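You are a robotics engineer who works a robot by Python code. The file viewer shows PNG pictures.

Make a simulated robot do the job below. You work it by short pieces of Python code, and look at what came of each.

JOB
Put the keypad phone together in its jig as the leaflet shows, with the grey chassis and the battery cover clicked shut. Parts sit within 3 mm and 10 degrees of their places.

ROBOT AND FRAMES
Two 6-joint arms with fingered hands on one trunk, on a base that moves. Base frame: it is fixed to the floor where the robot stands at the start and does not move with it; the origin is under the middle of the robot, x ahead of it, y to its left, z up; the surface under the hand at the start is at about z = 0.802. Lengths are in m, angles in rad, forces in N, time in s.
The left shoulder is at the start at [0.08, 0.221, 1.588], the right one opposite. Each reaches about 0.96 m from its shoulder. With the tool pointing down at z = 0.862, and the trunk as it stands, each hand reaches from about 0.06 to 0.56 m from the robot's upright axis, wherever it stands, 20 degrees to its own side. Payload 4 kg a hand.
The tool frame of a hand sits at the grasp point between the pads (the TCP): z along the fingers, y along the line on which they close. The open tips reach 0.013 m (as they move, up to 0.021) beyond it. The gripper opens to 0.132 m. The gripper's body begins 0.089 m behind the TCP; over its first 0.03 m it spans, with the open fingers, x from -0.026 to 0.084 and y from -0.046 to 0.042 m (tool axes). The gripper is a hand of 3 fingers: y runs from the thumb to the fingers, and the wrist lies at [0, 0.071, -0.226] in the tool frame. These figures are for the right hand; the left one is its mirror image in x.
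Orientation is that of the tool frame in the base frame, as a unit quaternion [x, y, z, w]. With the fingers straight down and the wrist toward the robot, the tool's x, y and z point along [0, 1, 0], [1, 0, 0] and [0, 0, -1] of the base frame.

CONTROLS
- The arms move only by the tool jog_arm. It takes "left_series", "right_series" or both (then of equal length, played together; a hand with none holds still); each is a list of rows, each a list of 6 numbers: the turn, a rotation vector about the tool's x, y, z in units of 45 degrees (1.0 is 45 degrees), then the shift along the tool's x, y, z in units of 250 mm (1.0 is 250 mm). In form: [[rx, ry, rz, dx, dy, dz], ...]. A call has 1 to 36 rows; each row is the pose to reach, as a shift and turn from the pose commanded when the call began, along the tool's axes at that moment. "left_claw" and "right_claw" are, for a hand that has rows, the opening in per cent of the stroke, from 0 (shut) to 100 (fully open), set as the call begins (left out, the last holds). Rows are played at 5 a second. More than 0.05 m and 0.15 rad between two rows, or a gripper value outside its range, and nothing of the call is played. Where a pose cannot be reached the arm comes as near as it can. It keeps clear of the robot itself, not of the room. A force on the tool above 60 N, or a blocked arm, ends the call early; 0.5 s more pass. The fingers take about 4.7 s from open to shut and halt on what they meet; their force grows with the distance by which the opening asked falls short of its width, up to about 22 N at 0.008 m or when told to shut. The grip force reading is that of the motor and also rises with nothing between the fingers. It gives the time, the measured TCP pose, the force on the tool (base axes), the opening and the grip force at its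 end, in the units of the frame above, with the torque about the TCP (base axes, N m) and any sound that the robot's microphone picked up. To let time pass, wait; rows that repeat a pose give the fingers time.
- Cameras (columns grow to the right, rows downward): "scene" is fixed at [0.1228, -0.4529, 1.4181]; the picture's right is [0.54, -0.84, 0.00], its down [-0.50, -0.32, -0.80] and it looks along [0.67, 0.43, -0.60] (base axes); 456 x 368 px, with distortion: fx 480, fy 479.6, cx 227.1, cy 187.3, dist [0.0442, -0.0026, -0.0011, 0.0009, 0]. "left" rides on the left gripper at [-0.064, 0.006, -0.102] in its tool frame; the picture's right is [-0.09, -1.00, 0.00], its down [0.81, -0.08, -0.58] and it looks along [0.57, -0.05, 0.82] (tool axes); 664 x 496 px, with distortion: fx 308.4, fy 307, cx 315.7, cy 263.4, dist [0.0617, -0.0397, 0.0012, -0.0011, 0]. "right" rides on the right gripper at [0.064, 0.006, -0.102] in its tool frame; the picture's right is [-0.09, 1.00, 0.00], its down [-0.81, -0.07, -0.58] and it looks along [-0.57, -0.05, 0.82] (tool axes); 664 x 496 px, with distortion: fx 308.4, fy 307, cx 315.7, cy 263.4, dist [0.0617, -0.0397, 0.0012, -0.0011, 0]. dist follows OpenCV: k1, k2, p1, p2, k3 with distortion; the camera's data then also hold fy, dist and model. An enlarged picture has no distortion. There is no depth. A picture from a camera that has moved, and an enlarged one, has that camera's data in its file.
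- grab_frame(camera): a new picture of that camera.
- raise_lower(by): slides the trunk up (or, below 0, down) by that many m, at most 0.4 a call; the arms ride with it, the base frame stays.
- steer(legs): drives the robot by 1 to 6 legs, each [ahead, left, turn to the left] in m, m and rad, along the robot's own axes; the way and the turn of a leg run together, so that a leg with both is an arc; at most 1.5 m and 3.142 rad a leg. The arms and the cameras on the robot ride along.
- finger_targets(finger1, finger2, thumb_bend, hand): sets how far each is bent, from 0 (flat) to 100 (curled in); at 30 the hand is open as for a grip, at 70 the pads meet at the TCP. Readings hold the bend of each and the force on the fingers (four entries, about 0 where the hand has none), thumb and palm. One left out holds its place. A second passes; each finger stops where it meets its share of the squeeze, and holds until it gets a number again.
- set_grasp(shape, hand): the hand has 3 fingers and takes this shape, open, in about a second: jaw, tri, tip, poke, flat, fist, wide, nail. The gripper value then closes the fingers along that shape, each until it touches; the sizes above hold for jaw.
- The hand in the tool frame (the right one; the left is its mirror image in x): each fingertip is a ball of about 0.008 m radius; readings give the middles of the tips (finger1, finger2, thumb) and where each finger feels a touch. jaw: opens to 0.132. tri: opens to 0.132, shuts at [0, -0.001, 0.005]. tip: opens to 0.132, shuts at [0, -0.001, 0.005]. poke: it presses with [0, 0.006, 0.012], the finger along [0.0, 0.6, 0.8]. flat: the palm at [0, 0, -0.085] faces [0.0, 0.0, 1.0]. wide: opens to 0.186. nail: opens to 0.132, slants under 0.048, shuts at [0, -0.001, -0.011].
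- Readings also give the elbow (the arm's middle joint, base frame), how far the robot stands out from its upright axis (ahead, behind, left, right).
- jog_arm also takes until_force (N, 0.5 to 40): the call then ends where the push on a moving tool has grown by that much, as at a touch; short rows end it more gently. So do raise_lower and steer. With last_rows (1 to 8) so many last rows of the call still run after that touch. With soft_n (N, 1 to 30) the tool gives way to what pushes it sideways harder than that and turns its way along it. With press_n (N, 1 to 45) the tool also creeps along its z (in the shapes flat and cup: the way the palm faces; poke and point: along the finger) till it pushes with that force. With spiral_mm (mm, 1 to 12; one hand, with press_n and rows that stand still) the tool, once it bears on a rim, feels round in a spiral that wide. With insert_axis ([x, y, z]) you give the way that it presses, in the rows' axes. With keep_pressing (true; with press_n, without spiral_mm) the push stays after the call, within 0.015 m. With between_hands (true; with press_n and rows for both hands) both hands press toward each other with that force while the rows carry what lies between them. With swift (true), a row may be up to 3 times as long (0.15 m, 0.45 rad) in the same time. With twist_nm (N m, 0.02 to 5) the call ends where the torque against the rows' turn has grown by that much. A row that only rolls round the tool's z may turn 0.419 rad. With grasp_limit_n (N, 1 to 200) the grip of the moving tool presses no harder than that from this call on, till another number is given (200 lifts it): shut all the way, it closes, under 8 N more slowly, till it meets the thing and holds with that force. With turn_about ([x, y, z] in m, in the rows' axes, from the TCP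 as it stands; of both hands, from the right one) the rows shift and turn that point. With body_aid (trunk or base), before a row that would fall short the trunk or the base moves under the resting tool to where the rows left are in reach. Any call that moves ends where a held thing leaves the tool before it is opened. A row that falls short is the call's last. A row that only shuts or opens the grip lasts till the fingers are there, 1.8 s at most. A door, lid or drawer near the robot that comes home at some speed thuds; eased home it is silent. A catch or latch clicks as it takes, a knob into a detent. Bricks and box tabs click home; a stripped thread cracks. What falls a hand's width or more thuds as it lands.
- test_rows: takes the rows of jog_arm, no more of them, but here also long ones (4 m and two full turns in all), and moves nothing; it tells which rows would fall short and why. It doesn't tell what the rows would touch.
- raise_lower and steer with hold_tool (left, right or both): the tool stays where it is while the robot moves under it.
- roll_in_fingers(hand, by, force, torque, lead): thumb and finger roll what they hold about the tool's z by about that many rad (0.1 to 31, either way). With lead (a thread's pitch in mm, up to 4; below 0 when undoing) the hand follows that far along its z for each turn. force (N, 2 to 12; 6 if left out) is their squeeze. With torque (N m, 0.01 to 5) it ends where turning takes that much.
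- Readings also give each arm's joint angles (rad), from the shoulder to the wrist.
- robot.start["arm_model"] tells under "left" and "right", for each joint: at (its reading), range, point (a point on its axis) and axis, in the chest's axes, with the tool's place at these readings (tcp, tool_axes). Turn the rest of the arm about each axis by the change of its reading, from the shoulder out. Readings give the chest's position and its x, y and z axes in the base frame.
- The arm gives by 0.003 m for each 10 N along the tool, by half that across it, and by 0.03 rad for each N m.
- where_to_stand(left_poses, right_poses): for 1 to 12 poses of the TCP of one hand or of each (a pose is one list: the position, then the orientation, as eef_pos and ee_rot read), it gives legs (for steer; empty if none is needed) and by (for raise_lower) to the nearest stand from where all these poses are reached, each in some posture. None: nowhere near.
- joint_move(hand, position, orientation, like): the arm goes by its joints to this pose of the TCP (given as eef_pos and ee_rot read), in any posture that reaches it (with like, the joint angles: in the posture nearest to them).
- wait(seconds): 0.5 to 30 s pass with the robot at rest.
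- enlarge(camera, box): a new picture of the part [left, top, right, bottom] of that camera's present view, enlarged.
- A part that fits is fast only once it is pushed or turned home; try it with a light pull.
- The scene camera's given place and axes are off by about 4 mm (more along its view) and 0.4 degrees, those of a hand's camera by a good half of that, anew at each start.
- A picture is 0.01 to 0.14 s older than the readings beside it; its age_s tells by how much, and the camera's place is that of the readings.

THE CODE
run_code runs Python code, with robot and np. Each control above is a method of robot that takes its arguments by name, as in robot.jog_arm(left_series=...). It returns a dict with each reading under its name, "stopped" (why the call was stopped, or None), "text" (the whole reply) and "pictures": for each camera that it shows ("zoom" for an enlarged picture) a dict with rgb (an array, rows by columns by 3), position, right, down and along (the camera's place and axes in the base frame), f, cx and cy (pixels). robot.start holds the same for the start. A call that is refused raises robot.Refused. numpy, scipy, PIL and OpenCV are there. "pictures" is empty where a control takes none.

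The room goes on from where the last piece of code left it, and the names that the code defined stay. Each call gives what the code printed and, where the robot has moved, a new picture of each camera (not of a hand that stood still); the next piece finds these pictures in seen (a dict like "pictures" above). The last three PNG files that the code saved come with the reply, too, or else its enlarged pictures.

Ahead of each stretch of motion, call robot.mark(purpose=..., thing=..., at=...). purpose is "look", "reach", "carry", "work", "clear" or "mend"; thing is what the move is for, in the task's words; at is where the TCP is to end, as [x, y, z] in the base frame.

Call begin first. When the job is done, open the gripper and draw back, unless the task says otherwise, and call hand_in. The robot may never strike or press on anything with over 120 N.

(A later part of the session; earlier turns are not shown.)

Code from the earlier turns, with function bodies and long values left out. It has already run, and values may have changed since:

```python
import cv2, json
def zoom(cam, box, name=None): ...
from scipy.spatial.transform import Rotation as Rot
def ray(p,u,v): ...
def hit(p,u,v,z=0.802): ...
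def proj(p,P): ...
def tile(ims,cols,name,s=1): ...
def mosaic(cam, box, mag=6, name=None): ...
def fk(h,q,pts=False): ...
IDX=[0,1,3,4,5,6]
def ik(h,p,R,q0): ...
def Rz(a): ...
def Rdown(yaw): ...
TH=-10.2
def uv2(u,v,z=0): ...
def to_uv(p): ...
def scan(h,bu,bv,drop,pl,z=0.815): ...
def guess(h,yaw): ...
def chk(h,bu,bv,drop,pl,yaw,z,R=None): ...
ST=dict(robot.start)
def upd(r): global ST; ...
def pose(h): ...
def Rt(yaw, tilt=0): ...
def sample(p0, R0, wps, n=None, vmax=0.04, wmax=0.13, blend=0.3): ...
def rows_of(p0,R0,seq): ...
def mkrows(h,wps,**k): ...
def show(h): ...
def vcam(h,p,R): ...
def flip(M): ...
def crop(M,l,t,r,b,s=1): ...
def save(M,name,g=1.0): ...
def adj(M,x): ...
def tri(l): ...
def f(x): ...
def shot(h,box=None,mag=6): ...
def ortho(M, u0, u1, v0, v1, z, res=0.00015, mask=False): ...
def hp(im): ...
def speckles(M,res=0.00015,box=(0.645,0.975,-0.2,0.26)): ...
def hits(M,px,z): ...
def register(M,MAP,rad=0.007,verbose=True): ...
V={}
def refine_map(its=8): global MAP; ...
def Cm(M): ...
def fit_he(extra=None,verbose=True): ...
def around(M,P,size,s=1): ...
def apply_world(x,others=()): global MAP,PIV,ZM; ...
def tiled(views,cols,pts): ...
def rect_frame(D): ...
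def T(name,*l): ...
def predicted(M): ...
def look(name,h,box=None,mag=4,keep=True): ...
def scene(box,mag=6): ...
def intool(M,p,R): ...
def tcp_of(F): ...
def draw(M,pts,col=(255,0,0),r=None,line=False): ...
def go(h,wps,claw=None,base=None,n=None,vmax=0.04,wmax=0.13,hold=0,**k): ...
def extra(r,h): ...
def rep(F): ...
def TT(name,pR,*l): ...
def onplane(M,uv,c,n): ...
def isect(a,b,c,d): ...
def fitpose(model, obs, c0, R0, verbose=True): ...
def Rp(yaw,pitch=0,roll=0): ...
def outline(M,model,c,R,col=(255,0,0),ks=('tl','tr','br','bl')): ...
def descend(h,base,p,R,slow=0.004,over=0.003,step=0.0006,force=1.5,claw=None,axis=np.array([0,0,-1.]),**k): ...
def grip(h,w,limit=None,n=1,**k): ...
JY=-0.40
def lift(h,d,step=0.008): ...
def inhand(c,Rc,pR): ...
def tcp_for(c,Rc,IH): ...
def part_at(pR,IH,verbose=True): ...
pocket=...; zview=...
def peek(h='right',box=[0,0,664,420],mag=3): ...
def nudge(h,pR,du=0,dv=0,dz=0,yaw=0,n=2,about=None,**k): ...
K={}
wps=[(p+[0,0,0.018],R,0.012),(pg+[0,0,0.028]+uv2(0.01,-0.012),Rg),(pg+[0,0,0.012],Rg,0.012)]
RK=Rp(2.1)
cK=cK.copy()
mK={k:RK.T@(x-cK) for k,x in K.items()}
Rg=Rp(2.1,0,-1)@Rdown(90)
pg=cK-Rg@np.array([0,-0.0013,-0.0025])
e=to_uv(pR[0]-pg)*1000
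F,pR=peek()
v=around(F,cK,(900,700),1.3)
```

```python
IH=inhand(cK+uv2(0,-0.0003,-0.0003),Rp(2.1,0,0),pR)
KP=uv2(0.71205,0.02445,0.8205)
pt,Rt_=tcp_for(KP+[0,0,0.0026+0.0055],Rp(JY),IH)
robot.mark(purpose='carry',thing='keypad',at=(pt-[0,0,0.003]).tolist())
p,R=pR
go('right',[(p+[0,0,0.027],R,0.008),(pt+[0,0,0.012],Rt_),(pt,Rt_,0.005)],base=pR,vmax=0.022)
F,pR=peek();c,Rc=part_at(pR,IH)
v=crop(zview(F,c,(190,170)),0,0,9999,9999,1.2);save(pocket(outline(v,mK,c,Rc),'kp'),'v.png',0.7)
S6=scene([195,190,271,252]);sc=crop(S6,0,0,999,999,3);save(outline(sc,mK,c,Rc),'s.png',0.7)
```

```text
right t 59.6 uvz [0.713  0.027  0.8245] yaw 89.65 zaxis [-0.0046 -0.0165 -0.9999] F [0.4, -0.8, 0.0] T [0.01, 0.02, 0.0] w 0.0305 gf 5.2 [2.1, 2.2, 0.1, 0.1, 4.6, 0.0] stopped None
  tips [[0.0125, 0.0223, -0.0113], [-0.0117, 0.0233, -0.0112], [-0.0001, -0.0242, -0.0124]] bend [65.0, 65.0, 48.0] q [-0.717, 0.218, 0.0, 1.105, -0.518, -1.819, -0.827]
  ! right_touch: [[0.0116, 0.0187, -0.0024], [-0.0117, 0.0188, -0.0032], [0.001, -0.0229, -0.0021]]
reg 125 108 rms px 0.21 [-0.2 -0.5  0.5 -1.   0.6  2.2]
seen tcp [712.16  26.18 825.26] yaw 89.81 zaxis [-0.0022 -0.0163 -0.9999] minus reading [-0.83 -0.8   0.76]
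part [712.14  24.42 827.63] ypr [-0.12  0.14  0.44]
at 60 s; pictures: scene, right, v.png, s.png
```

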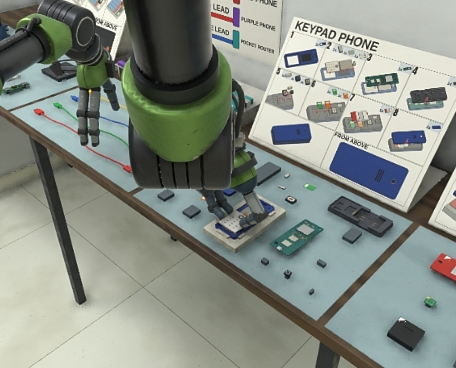

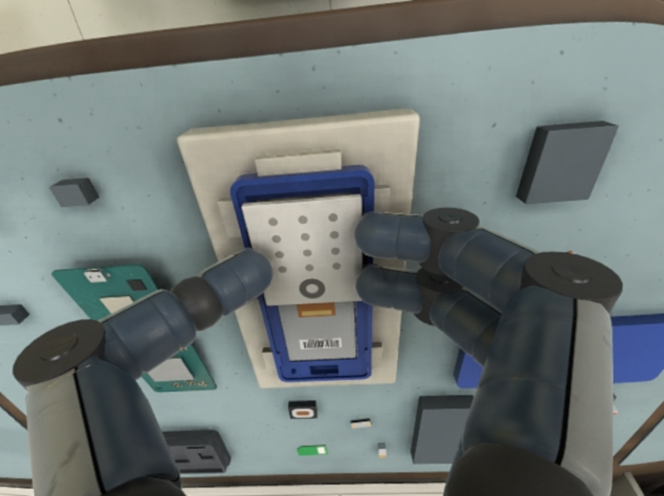

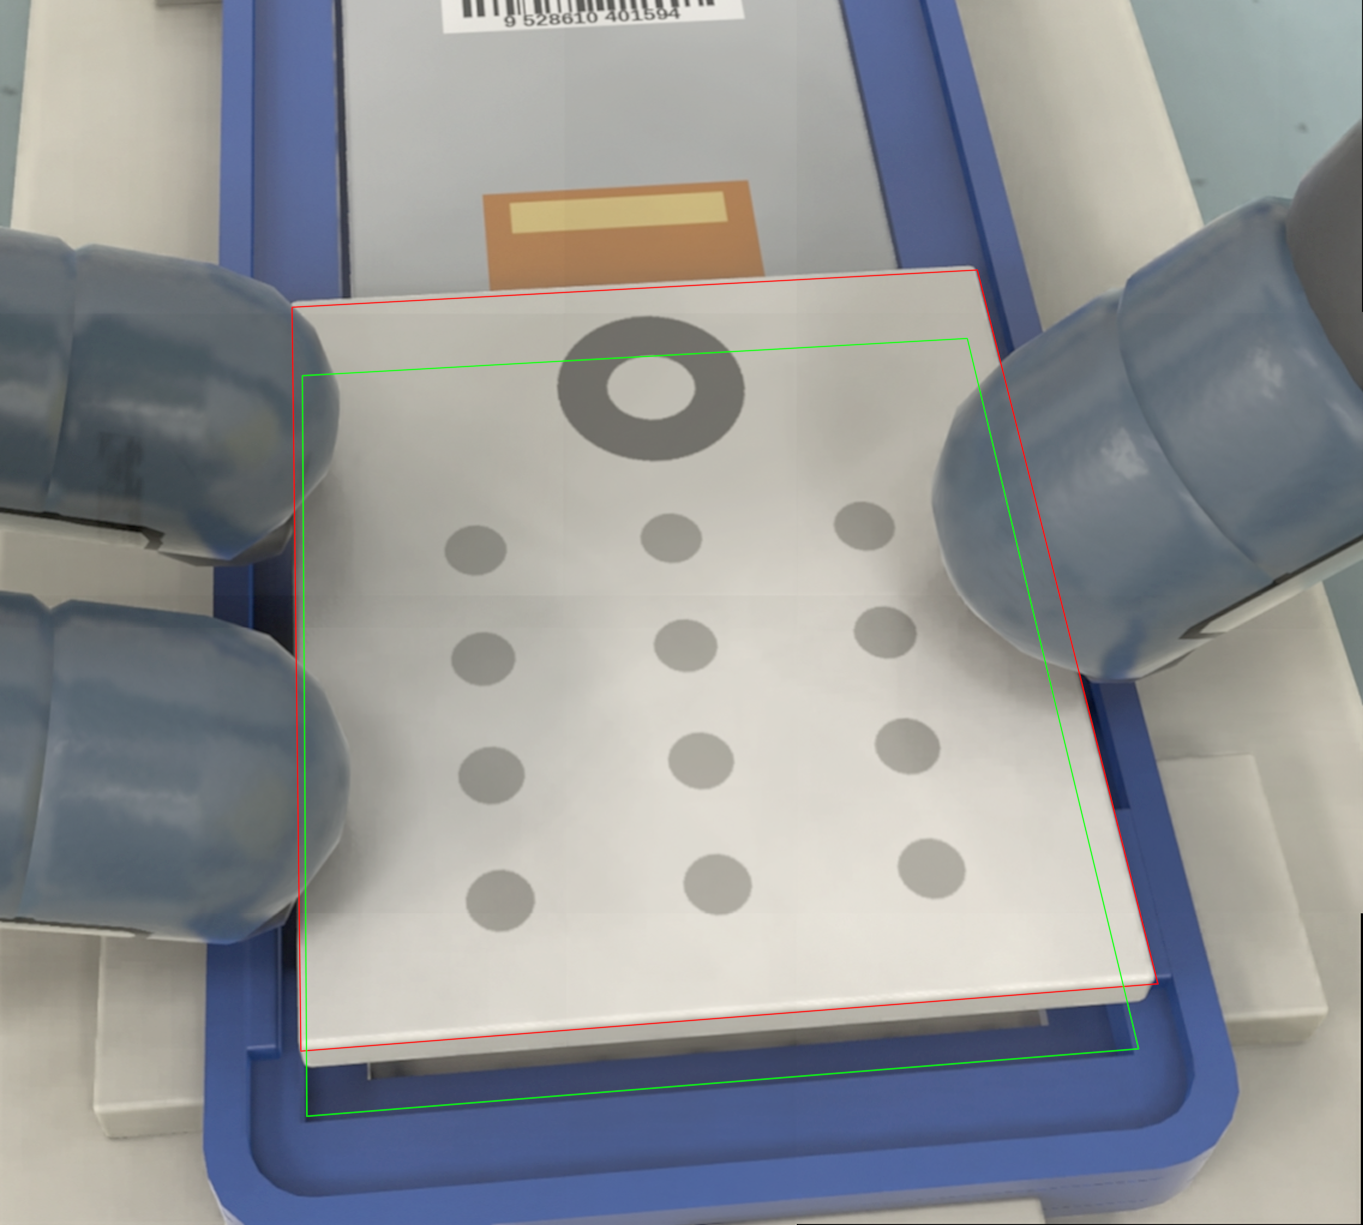

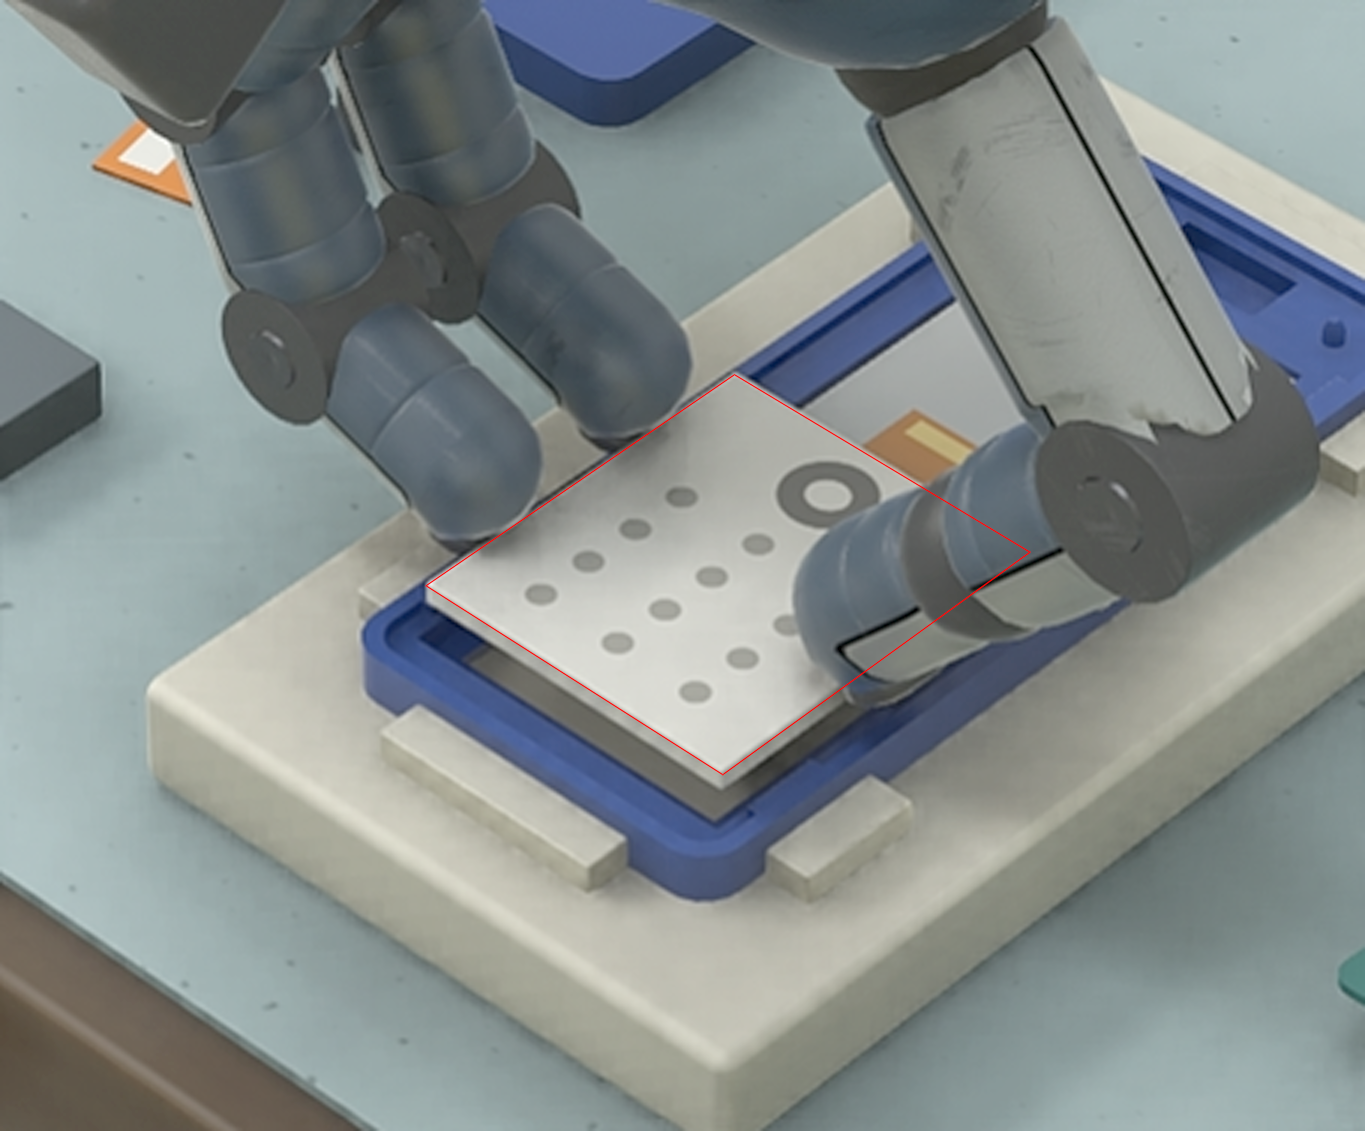

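```python
ob=[('ring',v,(651,387)),('d00',v,(475,550)),('d01',v,(671,538)),('d02',v,(864,526)),('d30',v,(500,900)),('d31',v,(717,884)),('d32',v,(931,868)),('ring',sc,(828,495)),('d00',sc,(682,497)),('d01',sc,(758,544)),('d30',sc,(541,594)),('d31',sc,(618,643)),('d32',sc,(695,692))]
c,Rc=fitpose(mK,ob,c,Rc);IH=inhand(c,Rc,pR)
a=to_uv(hit(v,305,1121,0.8205))*1000;b=to_uv(hit(v,1136,1051,0.8205))*1000;print(a,b)
e=to_uv(KP-c)*1000;ey=JY-Rot.from_matrix(Rz(-TH)@Rc).as_euler('ZYX',degrees=True)[0];print(e,ey)
if abs(e[:2]).max()<1:
    nudge('right',pR,e[0],e[1],-2.6,yaw=ey,about=c,n=3)
    F,pR=peek();c,Rc=part_at(pR,IH)
    v=crop(zview(F,c,(190,170)),0,0,9999,9999,1.2);save(pocket(outline(v,mK,c,Rc),'kp'),'v.png',0.7)
```

```text
centre [712.25  24.4  827.82] ypr [-0.12  0.3   0.58] rms 0.2 max 0.5
[687.7371  45.9252 820.5   ] [687.6397   3.2978 820.5   ]
[-0.2028  0.0516 -7.3202] -0.2845213625997921
right t 60.5 uvz [0.7127 0.0271 0.8209] yaw 89.18 zaxis [-0.0045 -0.0184 -0.9998] F [0.5, -0.8, 0.7] T [0.0, 0.0, 0.01] w 0.0305 gf 4.7 [2.3, 2.1, 0.0, 0.0, 4.7, 0.0] stopped None
  tips [[0.0125, 0.0223, -0.0113], [-0.0117, 0.0233, -0.0112], [-0.0001, -0.0242, -0.0124]] bend [65.0, 65.0, 48.0] q [-0.719, 0.223, 0.0, 1.089, -0.513, -1.813, -0.813]
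  ! right_touch: [[0.0109, 0.019, -0.0019], [-0.0113, 0.0194, -0.0028], [0.0006, -0.0227, -0.0018]]
reg 117 101 rms px 0.23 [-0.9 -1.3  0.4 -1.7 -1.2  2.2]
seen tcp [712.02  26.85 822.61] yaw 89.38 zaxis [-0.002  -0.0167 -0.9999] minus reading [-0.64 -0.28  1.71]
part [712.1   25.06 825.17] ypr [-0.54  0.28  0.56]
at 60 s; pictures: scene, v.png
```

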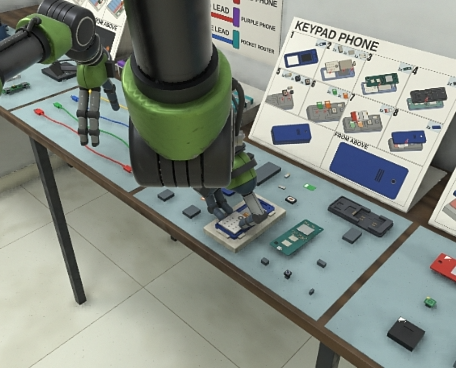

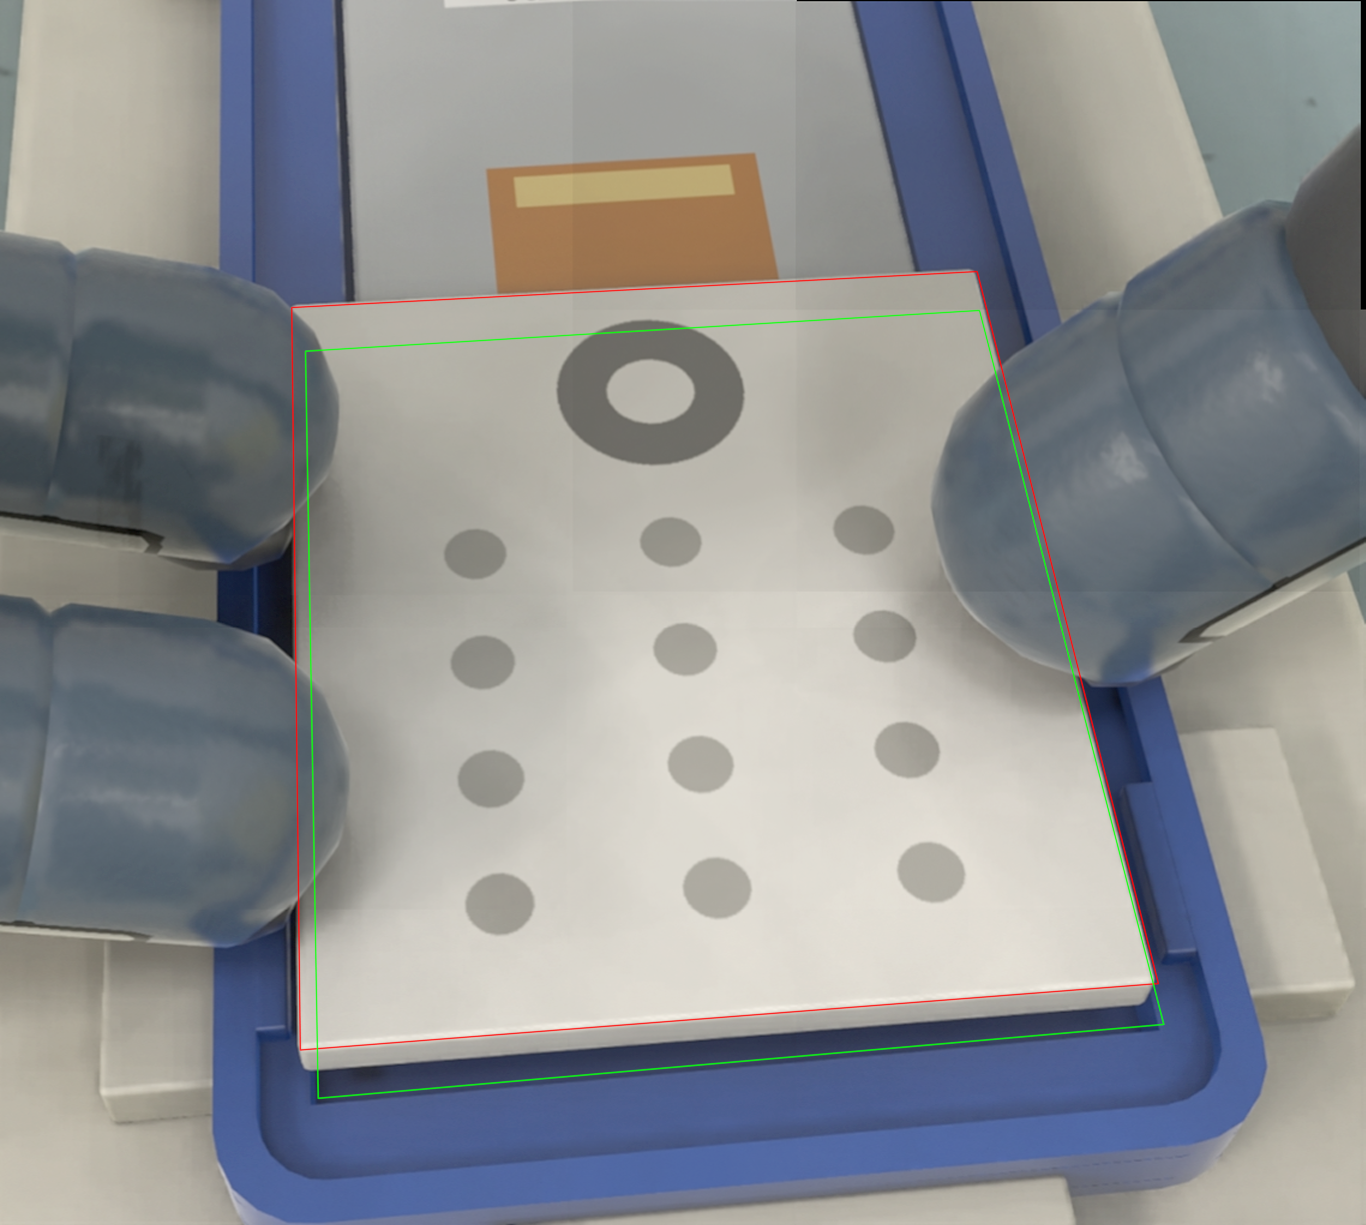

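```python
nudge('right',pR,-0.05,-0.6,0.0,n=1)
F,pR=peek();c,Rc=part_at(pR,IH)
e=to_uv(KP-c)*1000;print(e)
if abs(e[:2]).max()<0.22:
    robot.mark(purpose='clear',thing='keypad',at=(pR[0]+[0,0,0.03]).tolist())
    grip('right',0.0345,n=3)
    F,pR=peek()
v=crop(zview(F,c,(190,170)),0,0,9999,9999,1.0);save(pocket(v,'kp'),'v.png',0.7)
```

```text
right t 61.0 uvz [0.7113 0.0262 0.8227] yaw 89.18 zaxis [-0.0065 -0.0186 -0.9998] F [-0.9, -1.2, -0.7] T [0.0, -0.04, 0.02] w 0.0305 gf 4.5 [2.2, 2.2, 0.0, 0.1, 4.6, 0.0] stopped None
  tips [[0.0125, 0.0223, -0.0113], [-0.0117, 0.0233, -0.0112], [-0.0001, -0.0242, -0.0124]] bend [65.0, 65.0, 48.0] q [-0.719, 0.222, 0.0, 1.093, -0.513, -1.817, -0.815]
  ! right_touch: [[0.0105, 0.0187, -0.0037], [-0.0119, 0.0184, -0.0031], [0.0004, -0.023, -0.0019]]
reg 114 99 rms px 0.22 [-0.9 -1.3  0.3 -1.7 -1.1  1.7]
seen tcp [711.5   26.26 822.86] yaw 89.29 zaxis [-0.0029 -0.0168 -0.9999] minus reading [0.19 0.09 0.16]
part [711.58  24.48 825.42] ypr [-0.63  0.33  0.55]
[ 0.473  -0.0304 -4.9155]
at 61 s; pictures: scene, v.png
```

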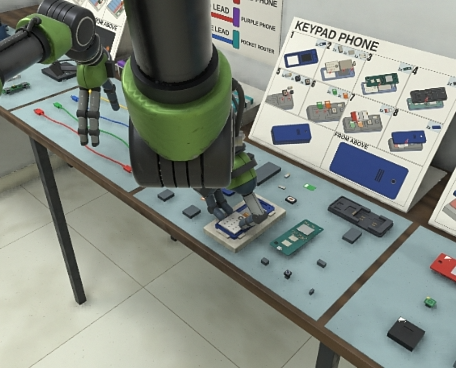

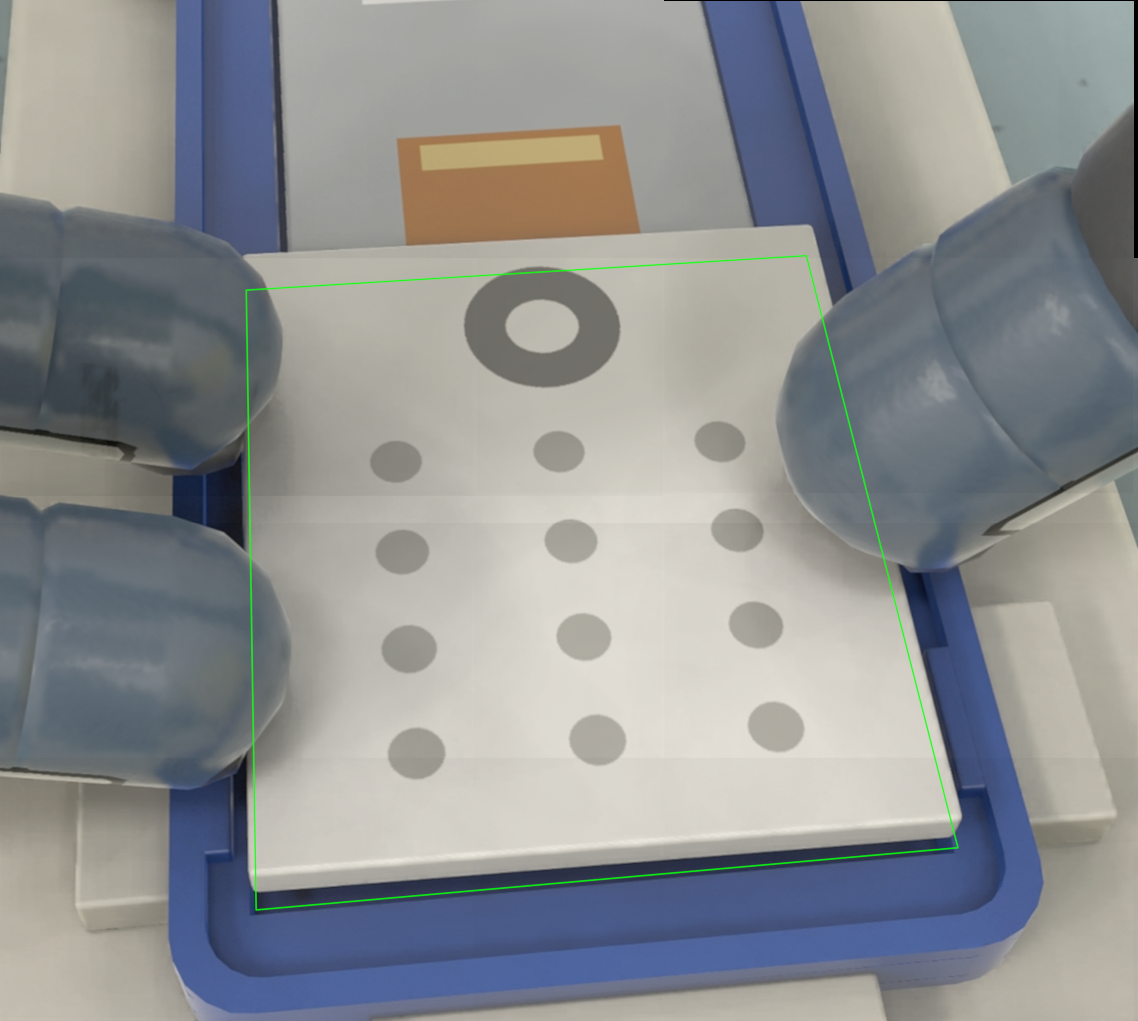

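```python
nudge('right',pR,0.4,0,-0.25,n=1)
F,pR=peek();c,Rc=part_at(pR,IH)
e=to_uv(KP-c)*1000;print(e)
if abs(e[:2]).max()<0.25:
    robot.mark(purpose='clear',thing='keypad',at=(pR[0]+[0,0,0.03]).tolist())
    grip('right',0.0345,n=3)
    F,pR=peek()
v=crop(zview(F,c,(190,170)),0,0,9999,9999,1.0);save(pocket(v,'kp'),'v.png',0.7)
```

```text
right t 61.6 uvz [0.7121 0.0251 0.8219] yaw 89.18 zaxis [-0.0065 -0.0186 -0.9998] F [0.2, 0.4, 0.3] T [0.02, -0.04, -0.01] w 0.0304 gf 5.0 [2.1, 2.5, 0.0, 0.0, 4.8, 0.0] stopped None
  tips [[0.0114, 0.0233, -0.0105], [-0.0117, 0.0233, -0.0112], [-0.0001, -0.0242, -0.0124]] bend [65.0, 65.0, 48.0] q [-0.716, 0.222, 0.0, 1.091, -0.515, -1.813, -0.817]
  ! right_touch: [[0.011, 0.0196, -0.0029], [-0.0121, 0.0191, -0.0027], [0.0011, -0.0231, -0.0006]]
reg 119 101 rms px 0.29 [-0.2 -0.8 -0.7 -1.2  0.2  3.3]
seen tcp [712.16  25.27 822.33] yaw 89.30 zaxis [-0.0031 -0.0169 -0.9999] minus reading [0.05 0.17 0.43]
part [712.24  23.49 824.89] ypr [-0.62  0.35  0.55]
[-0.1881  0.9628 -4.3902]
at 62 s; pictures: scene, v.png
```

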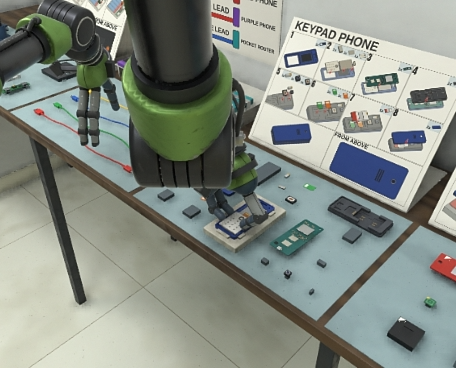

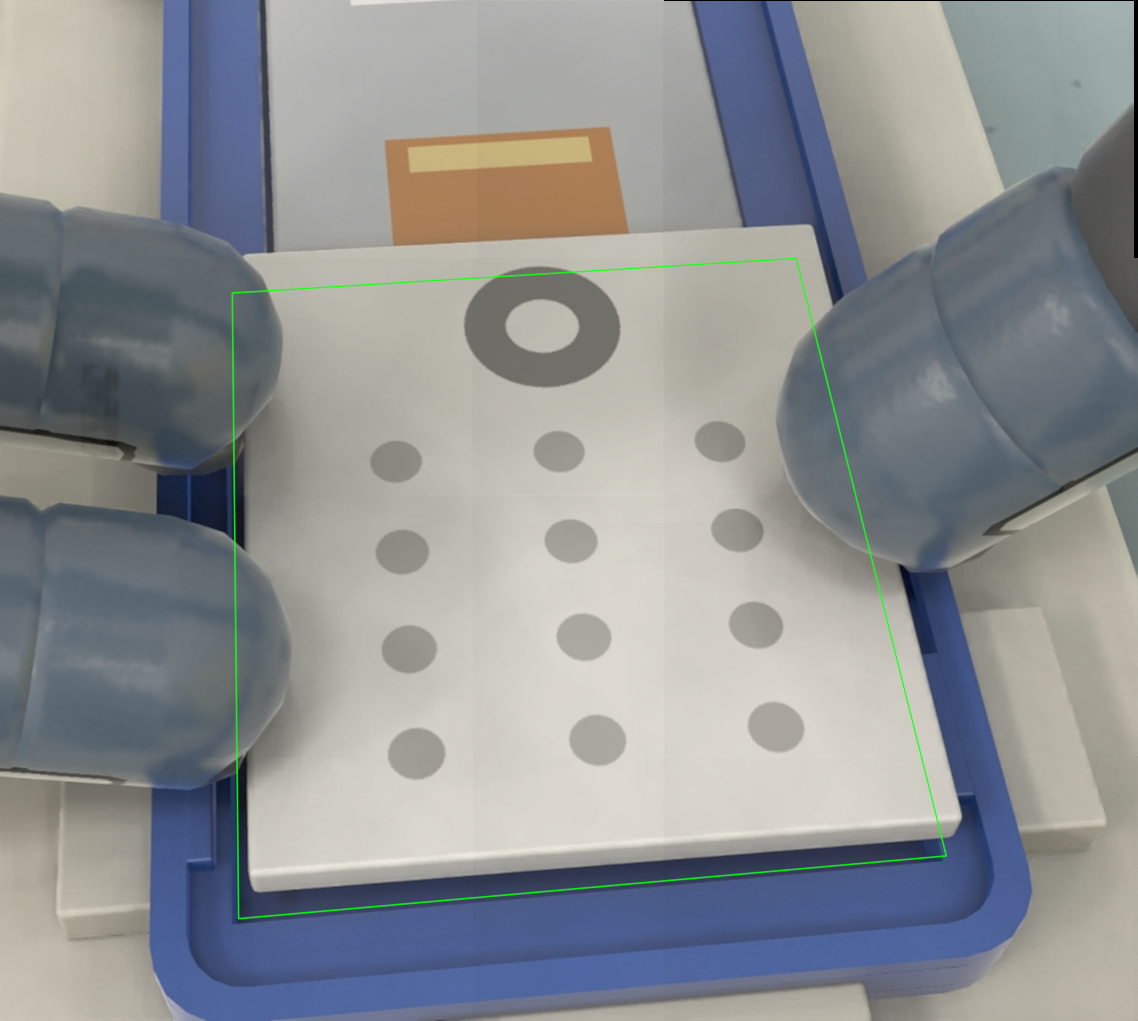

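```python
def ypr(R): return Rot.from_matrix(Rz(-TH)@R).as_euler('ZYX',degrees=True)
def settle(h,IH,target,yaw,tol=(0.25,0.25),ytol=0.4,ztol=0.5,gain=0.65,tries=4,n=3):
    global F,pR,c,Rc
    for i in range(tries+1):
        c,Rc=part_at(pR,IH);e=to_uv(target-c)*1000;ey=(yaw-ypr(Rc)[0]+180)%360-180;print('  ERR',e.round(2),round(ey,2))
        if abs(e[0])<tol[0] and abs(e[1])<tol[1] and abs(ey)<ytol and abs(e[2])<ztol: return True
        if i==tries: return False
        nudge(h,pR,*(e*gain),yaw=ey*gain if abs(ey)>ytol*0.7 else 0,about=c,n=n);F,pR=peek(h)
ok=settle('right',IH,KP+[0,0,0.0045],JY,tries=3)
if ok:
    robot.mark(purpose='clear',thing='keypad',at=(pR[0]+[0,0,0.03]).tolist())
    grip('right',0.0345,n=3)
    F,pR=peek()
v=crop(zview(F,c,(190,170)),0,0,9999,9999,1.0);save(pocket(v,'kp'),'v.png',0.7)
```

```text
part [712.24  23.49 824.89] ypr [-0.62  0.35  0.55]
  ERR [-0.19  0.96  0.11] 0.22
right t 62.3 uvz [0.7137 0.0271 0.8216] yaw 89.18 zaxis [-0.0065 -0.0186 -0.9998] F [-0.6, 0.4, 0.2] T [0.0, 0.0, 0.01] w 0.0298 gf 5.0 [2.3, 2.7, 0.0, 0.0, 4.9, 0.1] stopped None
  tips [[0.0114, 0.0233, -0.0105], [-0.0117, 0.0233, -0.0112], [-0.0001, -0.0242, -0.0124]] bend [65.0, 66.0, 48.0] q [-0.717, 0.222, 0.0, 1.093, -0.515, -1.815, -0.815]
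  ! right_touch: [[0.0118, 0.0186, -0.0035], [-0.0117, 0.0197, -0.0029], [0.0, -0.0233, -0.0023]]
reg 119 103 rms px 0.20 [-0.4 -0.5 -0.8 -0.3  0.4  1.7]
seen tcp [711.82  25.83 822.77] yaw 89.29 zaxis [-0.0029 -0.0171 -0.9999] minus reading [-1.86 -1.28  1.17]
part [711.9   24.05 825.32] ypr [-0.63  0.33  0.54]
  ERR [ 0.15  0.4  -0.32] 0.23
right t 63.3 uvz [0.7136 0.0271 0.8211] yaw 89.18 zaxis [-0.0065 -0.0186 -0.9998] F [-0.4, -0.1, -0.6] T [-0.03, -0.03, -0.01] w 0.0298 gf 5.4 [2.3, 2.7, 0.0, 0.0, 4.9, 0.1] stopped None
  tips [[0.0114, 0.0233, -0.0105], [-0.0117, 0.0233, -0.0112], [-0.0001, -0.0242, -0.0124]] bend [65.0, 66.0, 48.0] q [-0.717, 0.222, 0.0, 1.091, -0.513, -1.813, -0.815]
  ! right_touch: [[0.0113, 0.0188, -0.0036], [-0.0123, 0.0191, -0.0026], [0.0002, -0.0225, -0.0023]]
reg 116 99 rms px 0.24 [-0.6 -0.5 -0.6 -0.3  0.4  1.8]
seen tcp [711.64  25.83 822.4 ] yaw 89.30 zaxis [-0.0031 -0.017  -0.9999] minus reading [-1.94 -1.26  1.3 ]
part [711.72  24.05 824.96] ypr [-0.62  0.35  0.54]
  ERR [0.33 0.4  0.04] 0.22
right t 64.0 uvz [0.7111 0.0259 0.8217] yaw 89.18 zaxis [-0.0065 -0.0186 -0.9998] F [0.1, 1.5, -0.2] T [-0.02, -0.01, 0.0] w 0.0298 gf 5.0 [2.3, 2.7, 0.0, 0.0, 4.9, 0.1] stopped None
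  tips [[0.0114, 0.0233, -0.0105], [-0.0117, 0.0233, -0.0112], [-0.0001, -0.0242, -0.0124]] bend [65.0, 66.0, 48.0] q [-0.717, 0.223, 0.0, 1.089, -0.513, -1.813, -0.815]
  ! right_touch: [[0.0118, 0.0184, -0.0032], [-0.0121, 0.0191, -0.0021], [0.0001, -0.0232, -0.0017]]
reg 117 97 rms px 0.23 [-1.2 -0.6 -1.  -2.8 -0.7  1.5]
seen tcp [711.8   25.86 822.2 ] yaw 89.29 zaxis [-0.0029 -0.0169 -0.9999] minus reading [ 0.66 -0.09  0.5 ]
part [711.88  24.07 824.76] ypr [-0.63  0.34  0.54]
  ERR [0.17 0.38 0.24] 0.23
at 64 s; pictures: scene, v.png
```

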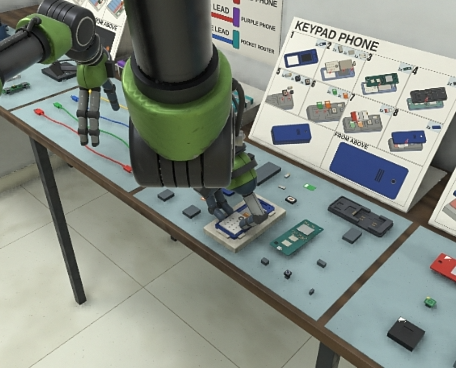

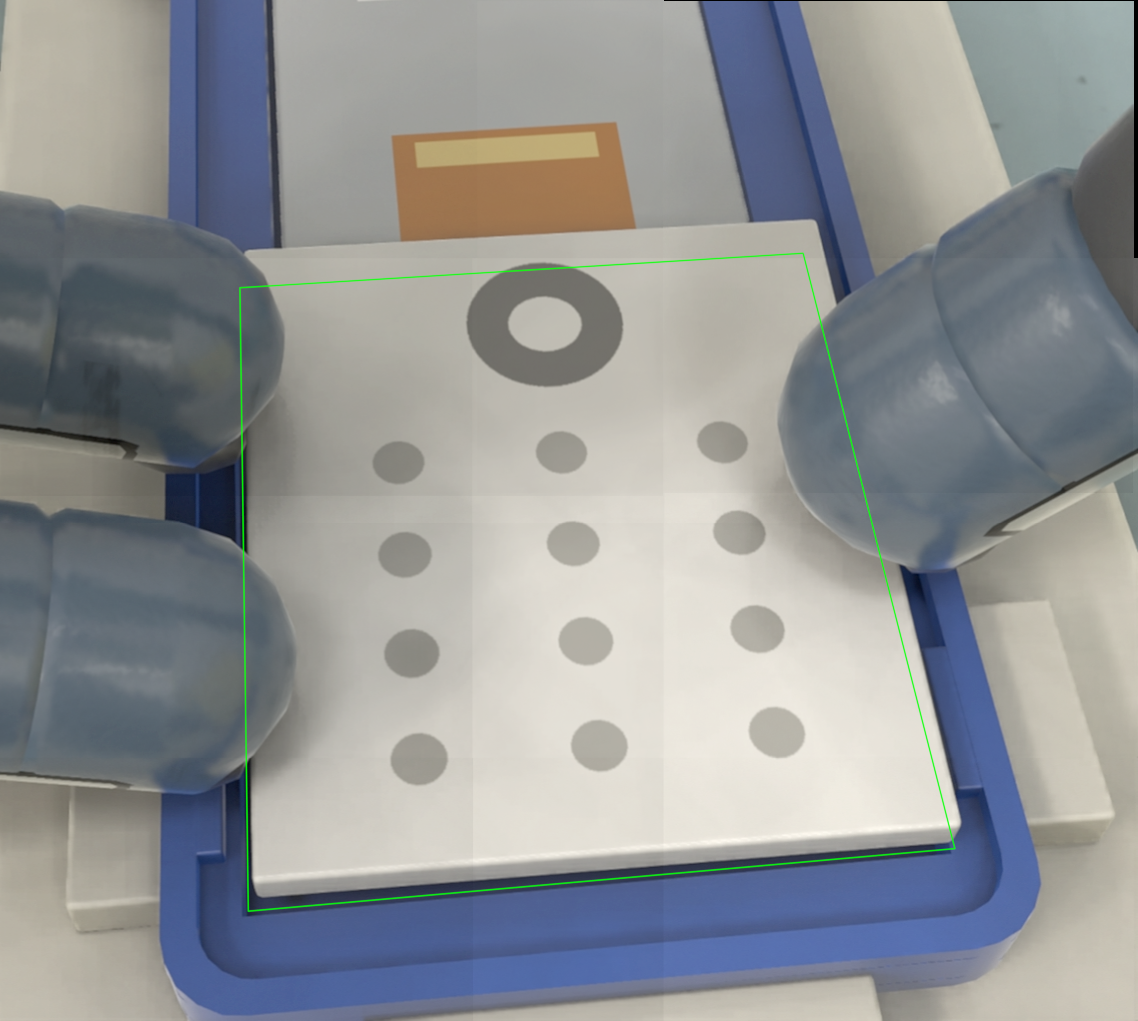

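```python
def blob(M,P,rad,dark=True):
    q=proj(M,P)[0];r=int(rad*M['f']/((P-M['position'])@M['along']));x,y=int(q[0]),int(q[1])
    g=cv2.GaussianBlur(M['rgb'][y-r:y+r+1,x-r:x+r+1].mean(2).astype(np.float32),(0,0),1)
    if not dark:g=-g
    m=(g<(np.percentile(g,5)+np.percentile(g,95))/2).astype(np.uint8)
    n,lab,st,cen=cv2.connectedComponentsWithStats(m);k=lab[r,r]
    return None if k==0 else cen[k]+[x-r,y-r]
def fit_keypad():
    global c,Rc,IH,v,sc
    v=zview(F,c,(150,150));sc=crop(scene([195,190,271,252]),0,0,999,999,3)
    ob=[(n,v,blob(v,c+Rc@mK[n],0.003)) for n in('d00','d01','d02','d30','d31','d32')]+[(n,sc,blob(sc,c+Rc@mK[n],0.0025)) for n in('d00','d01','d30','d31','d32')]+[('ring',M,blob(M,c+Rc@mK['ring'],0.0035,False)) for M in(v,sc)]
    c,Rc=fitpose(mK,[o for o in ob if o[2] is not None],c,Rc);IH=inhand(c,Rc,pR)
    print('bottom centre',to_uv(c-Rc[:,2]*0.0026)*1000)
fit_keypad();save(outline(sc,mK,c,Rc),'s.png',0.7)
```

```text
centre [711.76  23.94 824.69] ypr [-0.61 -1.38  0.64] rms 1.5 max 5.8
bottom centre [711.8198  23.9698 822.0958]
at 64 s; pictures: s.png
```

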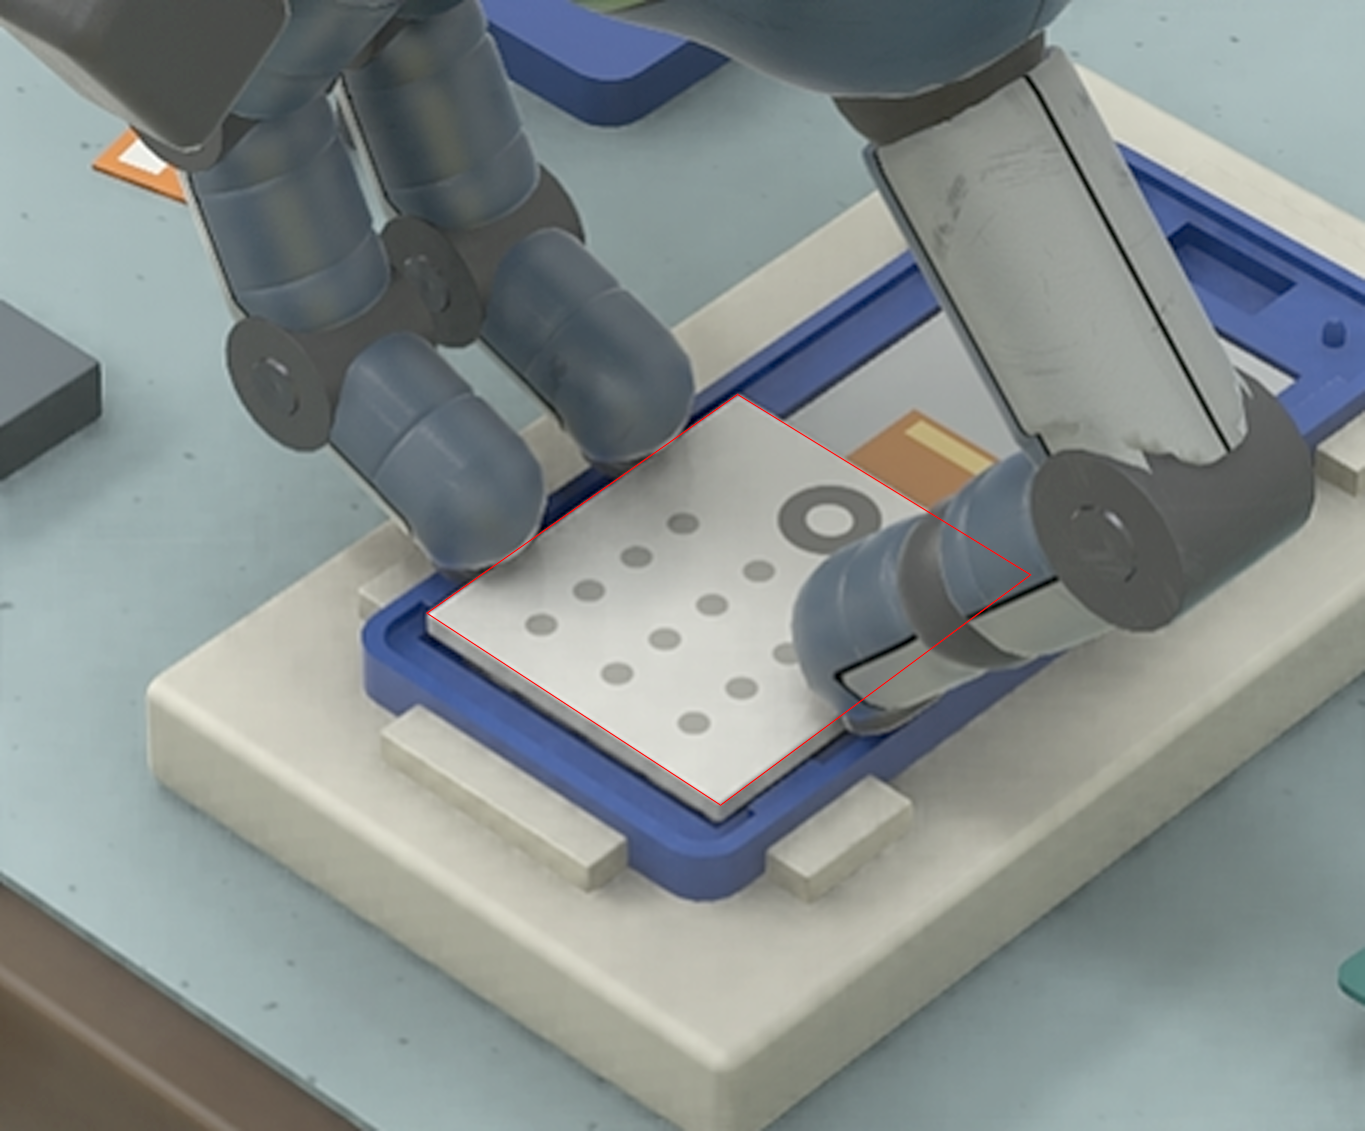

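```python
def jac(h,q):
    CA=np.array(ST['chest axes']).T;T0,R0=fk(h,q);J=[]
    for i in IDX:
        d=np.array(q,float);d[i]+=1e-5;T1,R1_=fk(h,d)
        J.append(np.r_[CA@(T1-T0),CA@Rot.from_matrix(R1_@R0.T).as_rotvec()]/1e-5)
    return np.array(J).T
J=jac('right',ST['right_joint angles'])
print('mm per mrad (uvz)\n',(Rz(-TH)@J[:3]).round(3))
ns=[n for n in V if n.startswith('Rv')][-7:];P0=tcp_of(V[ns[0]])
cm=np.cumsum([[0,0,0,0],[-0.2028,0.0516,-2.6,-0.2845],[-0.05,-0.6,0,0],[0.4,0,-0.25,0],[-.19*.65,.96*.65,.11*.65,0],[.15*.65,.4*.65,-.32*.65,0],[.33*.65,.4*.65,.04*.65,0]],0)
for n,m in zip(ns,cm):
    p,R=tcp_of(V[n]);dq=np.linalg.solve(J,np.r_[p-P0[0],Rot.from_matrix(R@P0[1].T).as_rotvec()])
    dc=np.linalg.solve(J,np.r_[uv2(*m[:3])/1000,0,0,np.radians(m[3])])
    print(n,(dq*1000).round(2),' cmd',(dc*1000).round(2),' diff',((dq-dc)*1000).round(2))
```

```text
mm per mrad (uvz)
 [[ 0.223  0.521  0.257 -0.165  0.161  0.091]
 [-0.324  0.476  0.235  0.161  0.152 -0.001]
 [ 0.001  0.391  0.27  -0.052 -0.051  0.   ]]
Rv20 [-0. -0. -0.  0. -0.  0.]  cmd [-0. -0. -0.  0. -0.  0.]  diff [0. 0. 0. 0. 0. 0.]
Rv21 [ -0.78   5.75 -16.27   4.54   5.18  12.53]  cmd [  0.16   3.73 -13.23   3.37   5.99   8.96]  diff [-0.94  2.03 -3.05  1.16 -0.8   3.56]
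Rv22 [ -0.16   3.77 -12.8    5.19   2.83  12.17]  cmd [  1.09   2.31 -11.28   2.88   5.97   7.89]  diff [-1.25  1.46 -1.52  2.31 -3.14  4.28]
Rv23 [  2.56   3.94 -14.7    4.13   5.58  10.33]  cmd [  1.7    3.57 -13.8    2.75   7.35   8.  ]  diff [ 0.86  0.37 -0.9   1.38 -1.76  2.33]
Rv24 [  0.97   3.85 -13.25   4.52   3.55  11.33]  cmd [  0.47   4.54 -14.9    3.34   6.88   9.14]  diff [ 0.5  -0.69  1.65  1.18 -3.33  2.19]
Rv25 [  0.77   3.91 -14.47   4.8    4.51  11.75]  cmd [  0.18   5.59 -17.     3.6    7.65   9.91]  diff [ 0.59 -1.69  2.52  1.2  -3.15  1.84]
Rv26 [  0.96   4.51 -15.9    4.87   5.35  12.29]  cmd [  0.07   6.64 -18.35   3.69   7.87  10.16]  diff [ 0.89 -2.13  2.45  1.18 -2.52  2.13]
at 64 s; pictures: none, as the robot has not moved
```

```python
nudge('right',pR,0.3,0.45,0.1,n=2)
F,pR=peek();c,Rc=part_at(pR,IH);fit_keypad()
e=to_uv(KP-(c-Rc[:,2]*0.0026))*1000;print(e)
if abs(e[0])<0.35 and abs(e[1])<0.28:
    robot.mark(purpose='clear',thing='keypad',at=(pR[0]+[0,0,0.03]).tolist())
    grip('right',0.034,n=3)
    F,pR=peek()
v=crop(zview(F,c,(190,170)),0,0,9999,9999,1.0);save(pocket(v,'kp'),'v.png',0.7)
```

```text
right t 64.7 uvz [0.7121 0.0277 0.8214] yaw 89.18 zaxis [-0.0065 -0.0186 -0.9998] F [0.7, 0.4, 0.0] T [0.0, 0.02, 0.01] w 0.0298 gf 5.0 [2.3, 2.6, 0.0, 0.0, 4.8, 0.0] stopped None
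  tips [[0.0114, 0.0233, -0.0105], [-0.0117, 0.0233, -0.0112], [-0.0001, -0.0242, -0.0124]] bend [65.0, 66.0, 48.0] q [-0.717, 0.225, 0.0, 1.086, -0.513, -1.813, -0.815]
  ! right_touch: [[0.0122, 0.0185, -0.0031], [-0.012, 0.0188, -0.0031], [0.0001, -0.023, -0.0022]]
reg 115 102 rms px 0.27 [-0.8 -0.2 -0.4 -0.1  0.2  1.4]
seen tcp [712.59  26.45 822.55] yaw 89.29 zaxis [-0.0032 -0.0172 -0.9998] minus reading [ 0.44 -1.29  1.15]
part [712.54  24.54 825.05] ypr [-0.61 -1.37  0.62]
centre [712.58  24.53 825.  ] ypr [-0.65 -1.41  0.44] rms 0.3 max 1.0
bottom centre [712.6485  24.5469 822.4048]
[-0.5985 -0.0969 -1.9048]
at 65 s; pictures: scene, v.png
```

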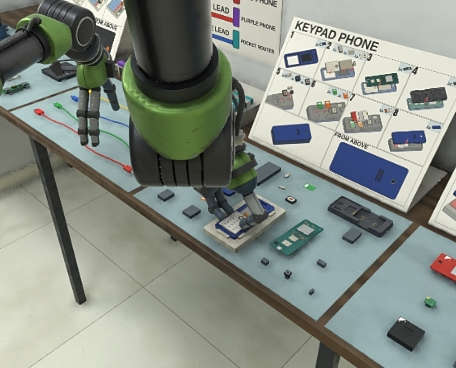

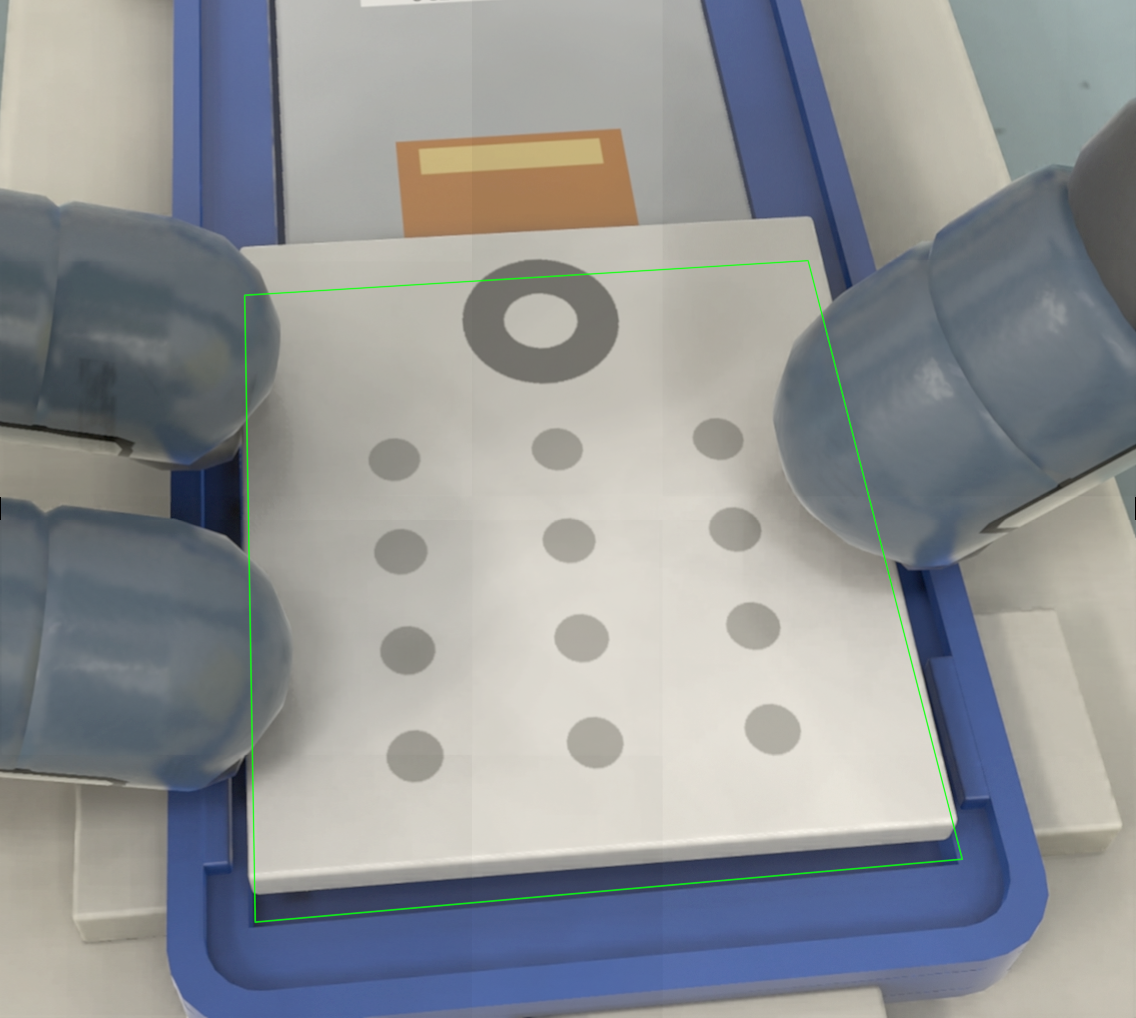

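```python
nudge('right',pR,-0.45,-0.1,-0.6,n=2)
F,pR=peek();c,Rc=part_at(pR,IH);fit_keypad()
e=to_uv(KP-(c-Rc[:,2]*0.0026))*1000;print(e)
if abs(e[0])<0.4 and abs(e[1])<0.35:
    robot.mark(purpose='clear',thing='keypad',at=(pR[0]+[0,0,0.03]).tolist())
    grip('right',0.034,n=3)
    F,pR=peek()
v=crop(zview(F,c,(190,170)),0,0,9999,9999,1.0);save(pocket(v,'kp'),'v.png',0.7)
```

```text
right t 65.4 uvz [0.7124 0.027  0.8209] yaw 89.18 zaxis [-0.0065 -0.0186 -0.9998] F [0.3, 0.9, 0.3] T [0.02, -0.02, 0.02] w 0.0298 gf 5.1 [2.3, 2.7, 0.0, 0.0, 4.9, 0.0] stopped None
  tips [[0.0114, 0.0233, -0.0105], [-0.0117, 0.0233, -0.0112], [-0.0001, -0.0242, -0.0124]] bend [65.0, 66.0, 48.0] q [-0.719, 0.227, 0.0, 1.084, -0.513, -1.813, -0.812]
  ! right_touch: [[0.0121, 0.0192, -0.0033], [-0.0121, 0.0188, -0.0029], [0.0005, -0.0231, -0.0015]]
reg 112 98 rms px 0.25 [-0.5 -1.   0.6 -0.8 -1.7  0.4]
seen tcp [712.21  26.86 822.14] yaw 89.29 zaxis [-0.003  -0.0173 -0.9998] minus reading [-0.17 -0.12  1.24]
part [712.21  24.93 824.59] ypr [-0.66 -1.42  0.43]
centre [712.18  24.94 824.6 ] ypr [-0.66 -1.41  0.43] rms 0.4 max 1.2
bottom centre [712.2479  24.9598 822.0052]
[-0.1979 -0.5098 -1.5052]
at 65 s; pictures: scene, v.png
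```

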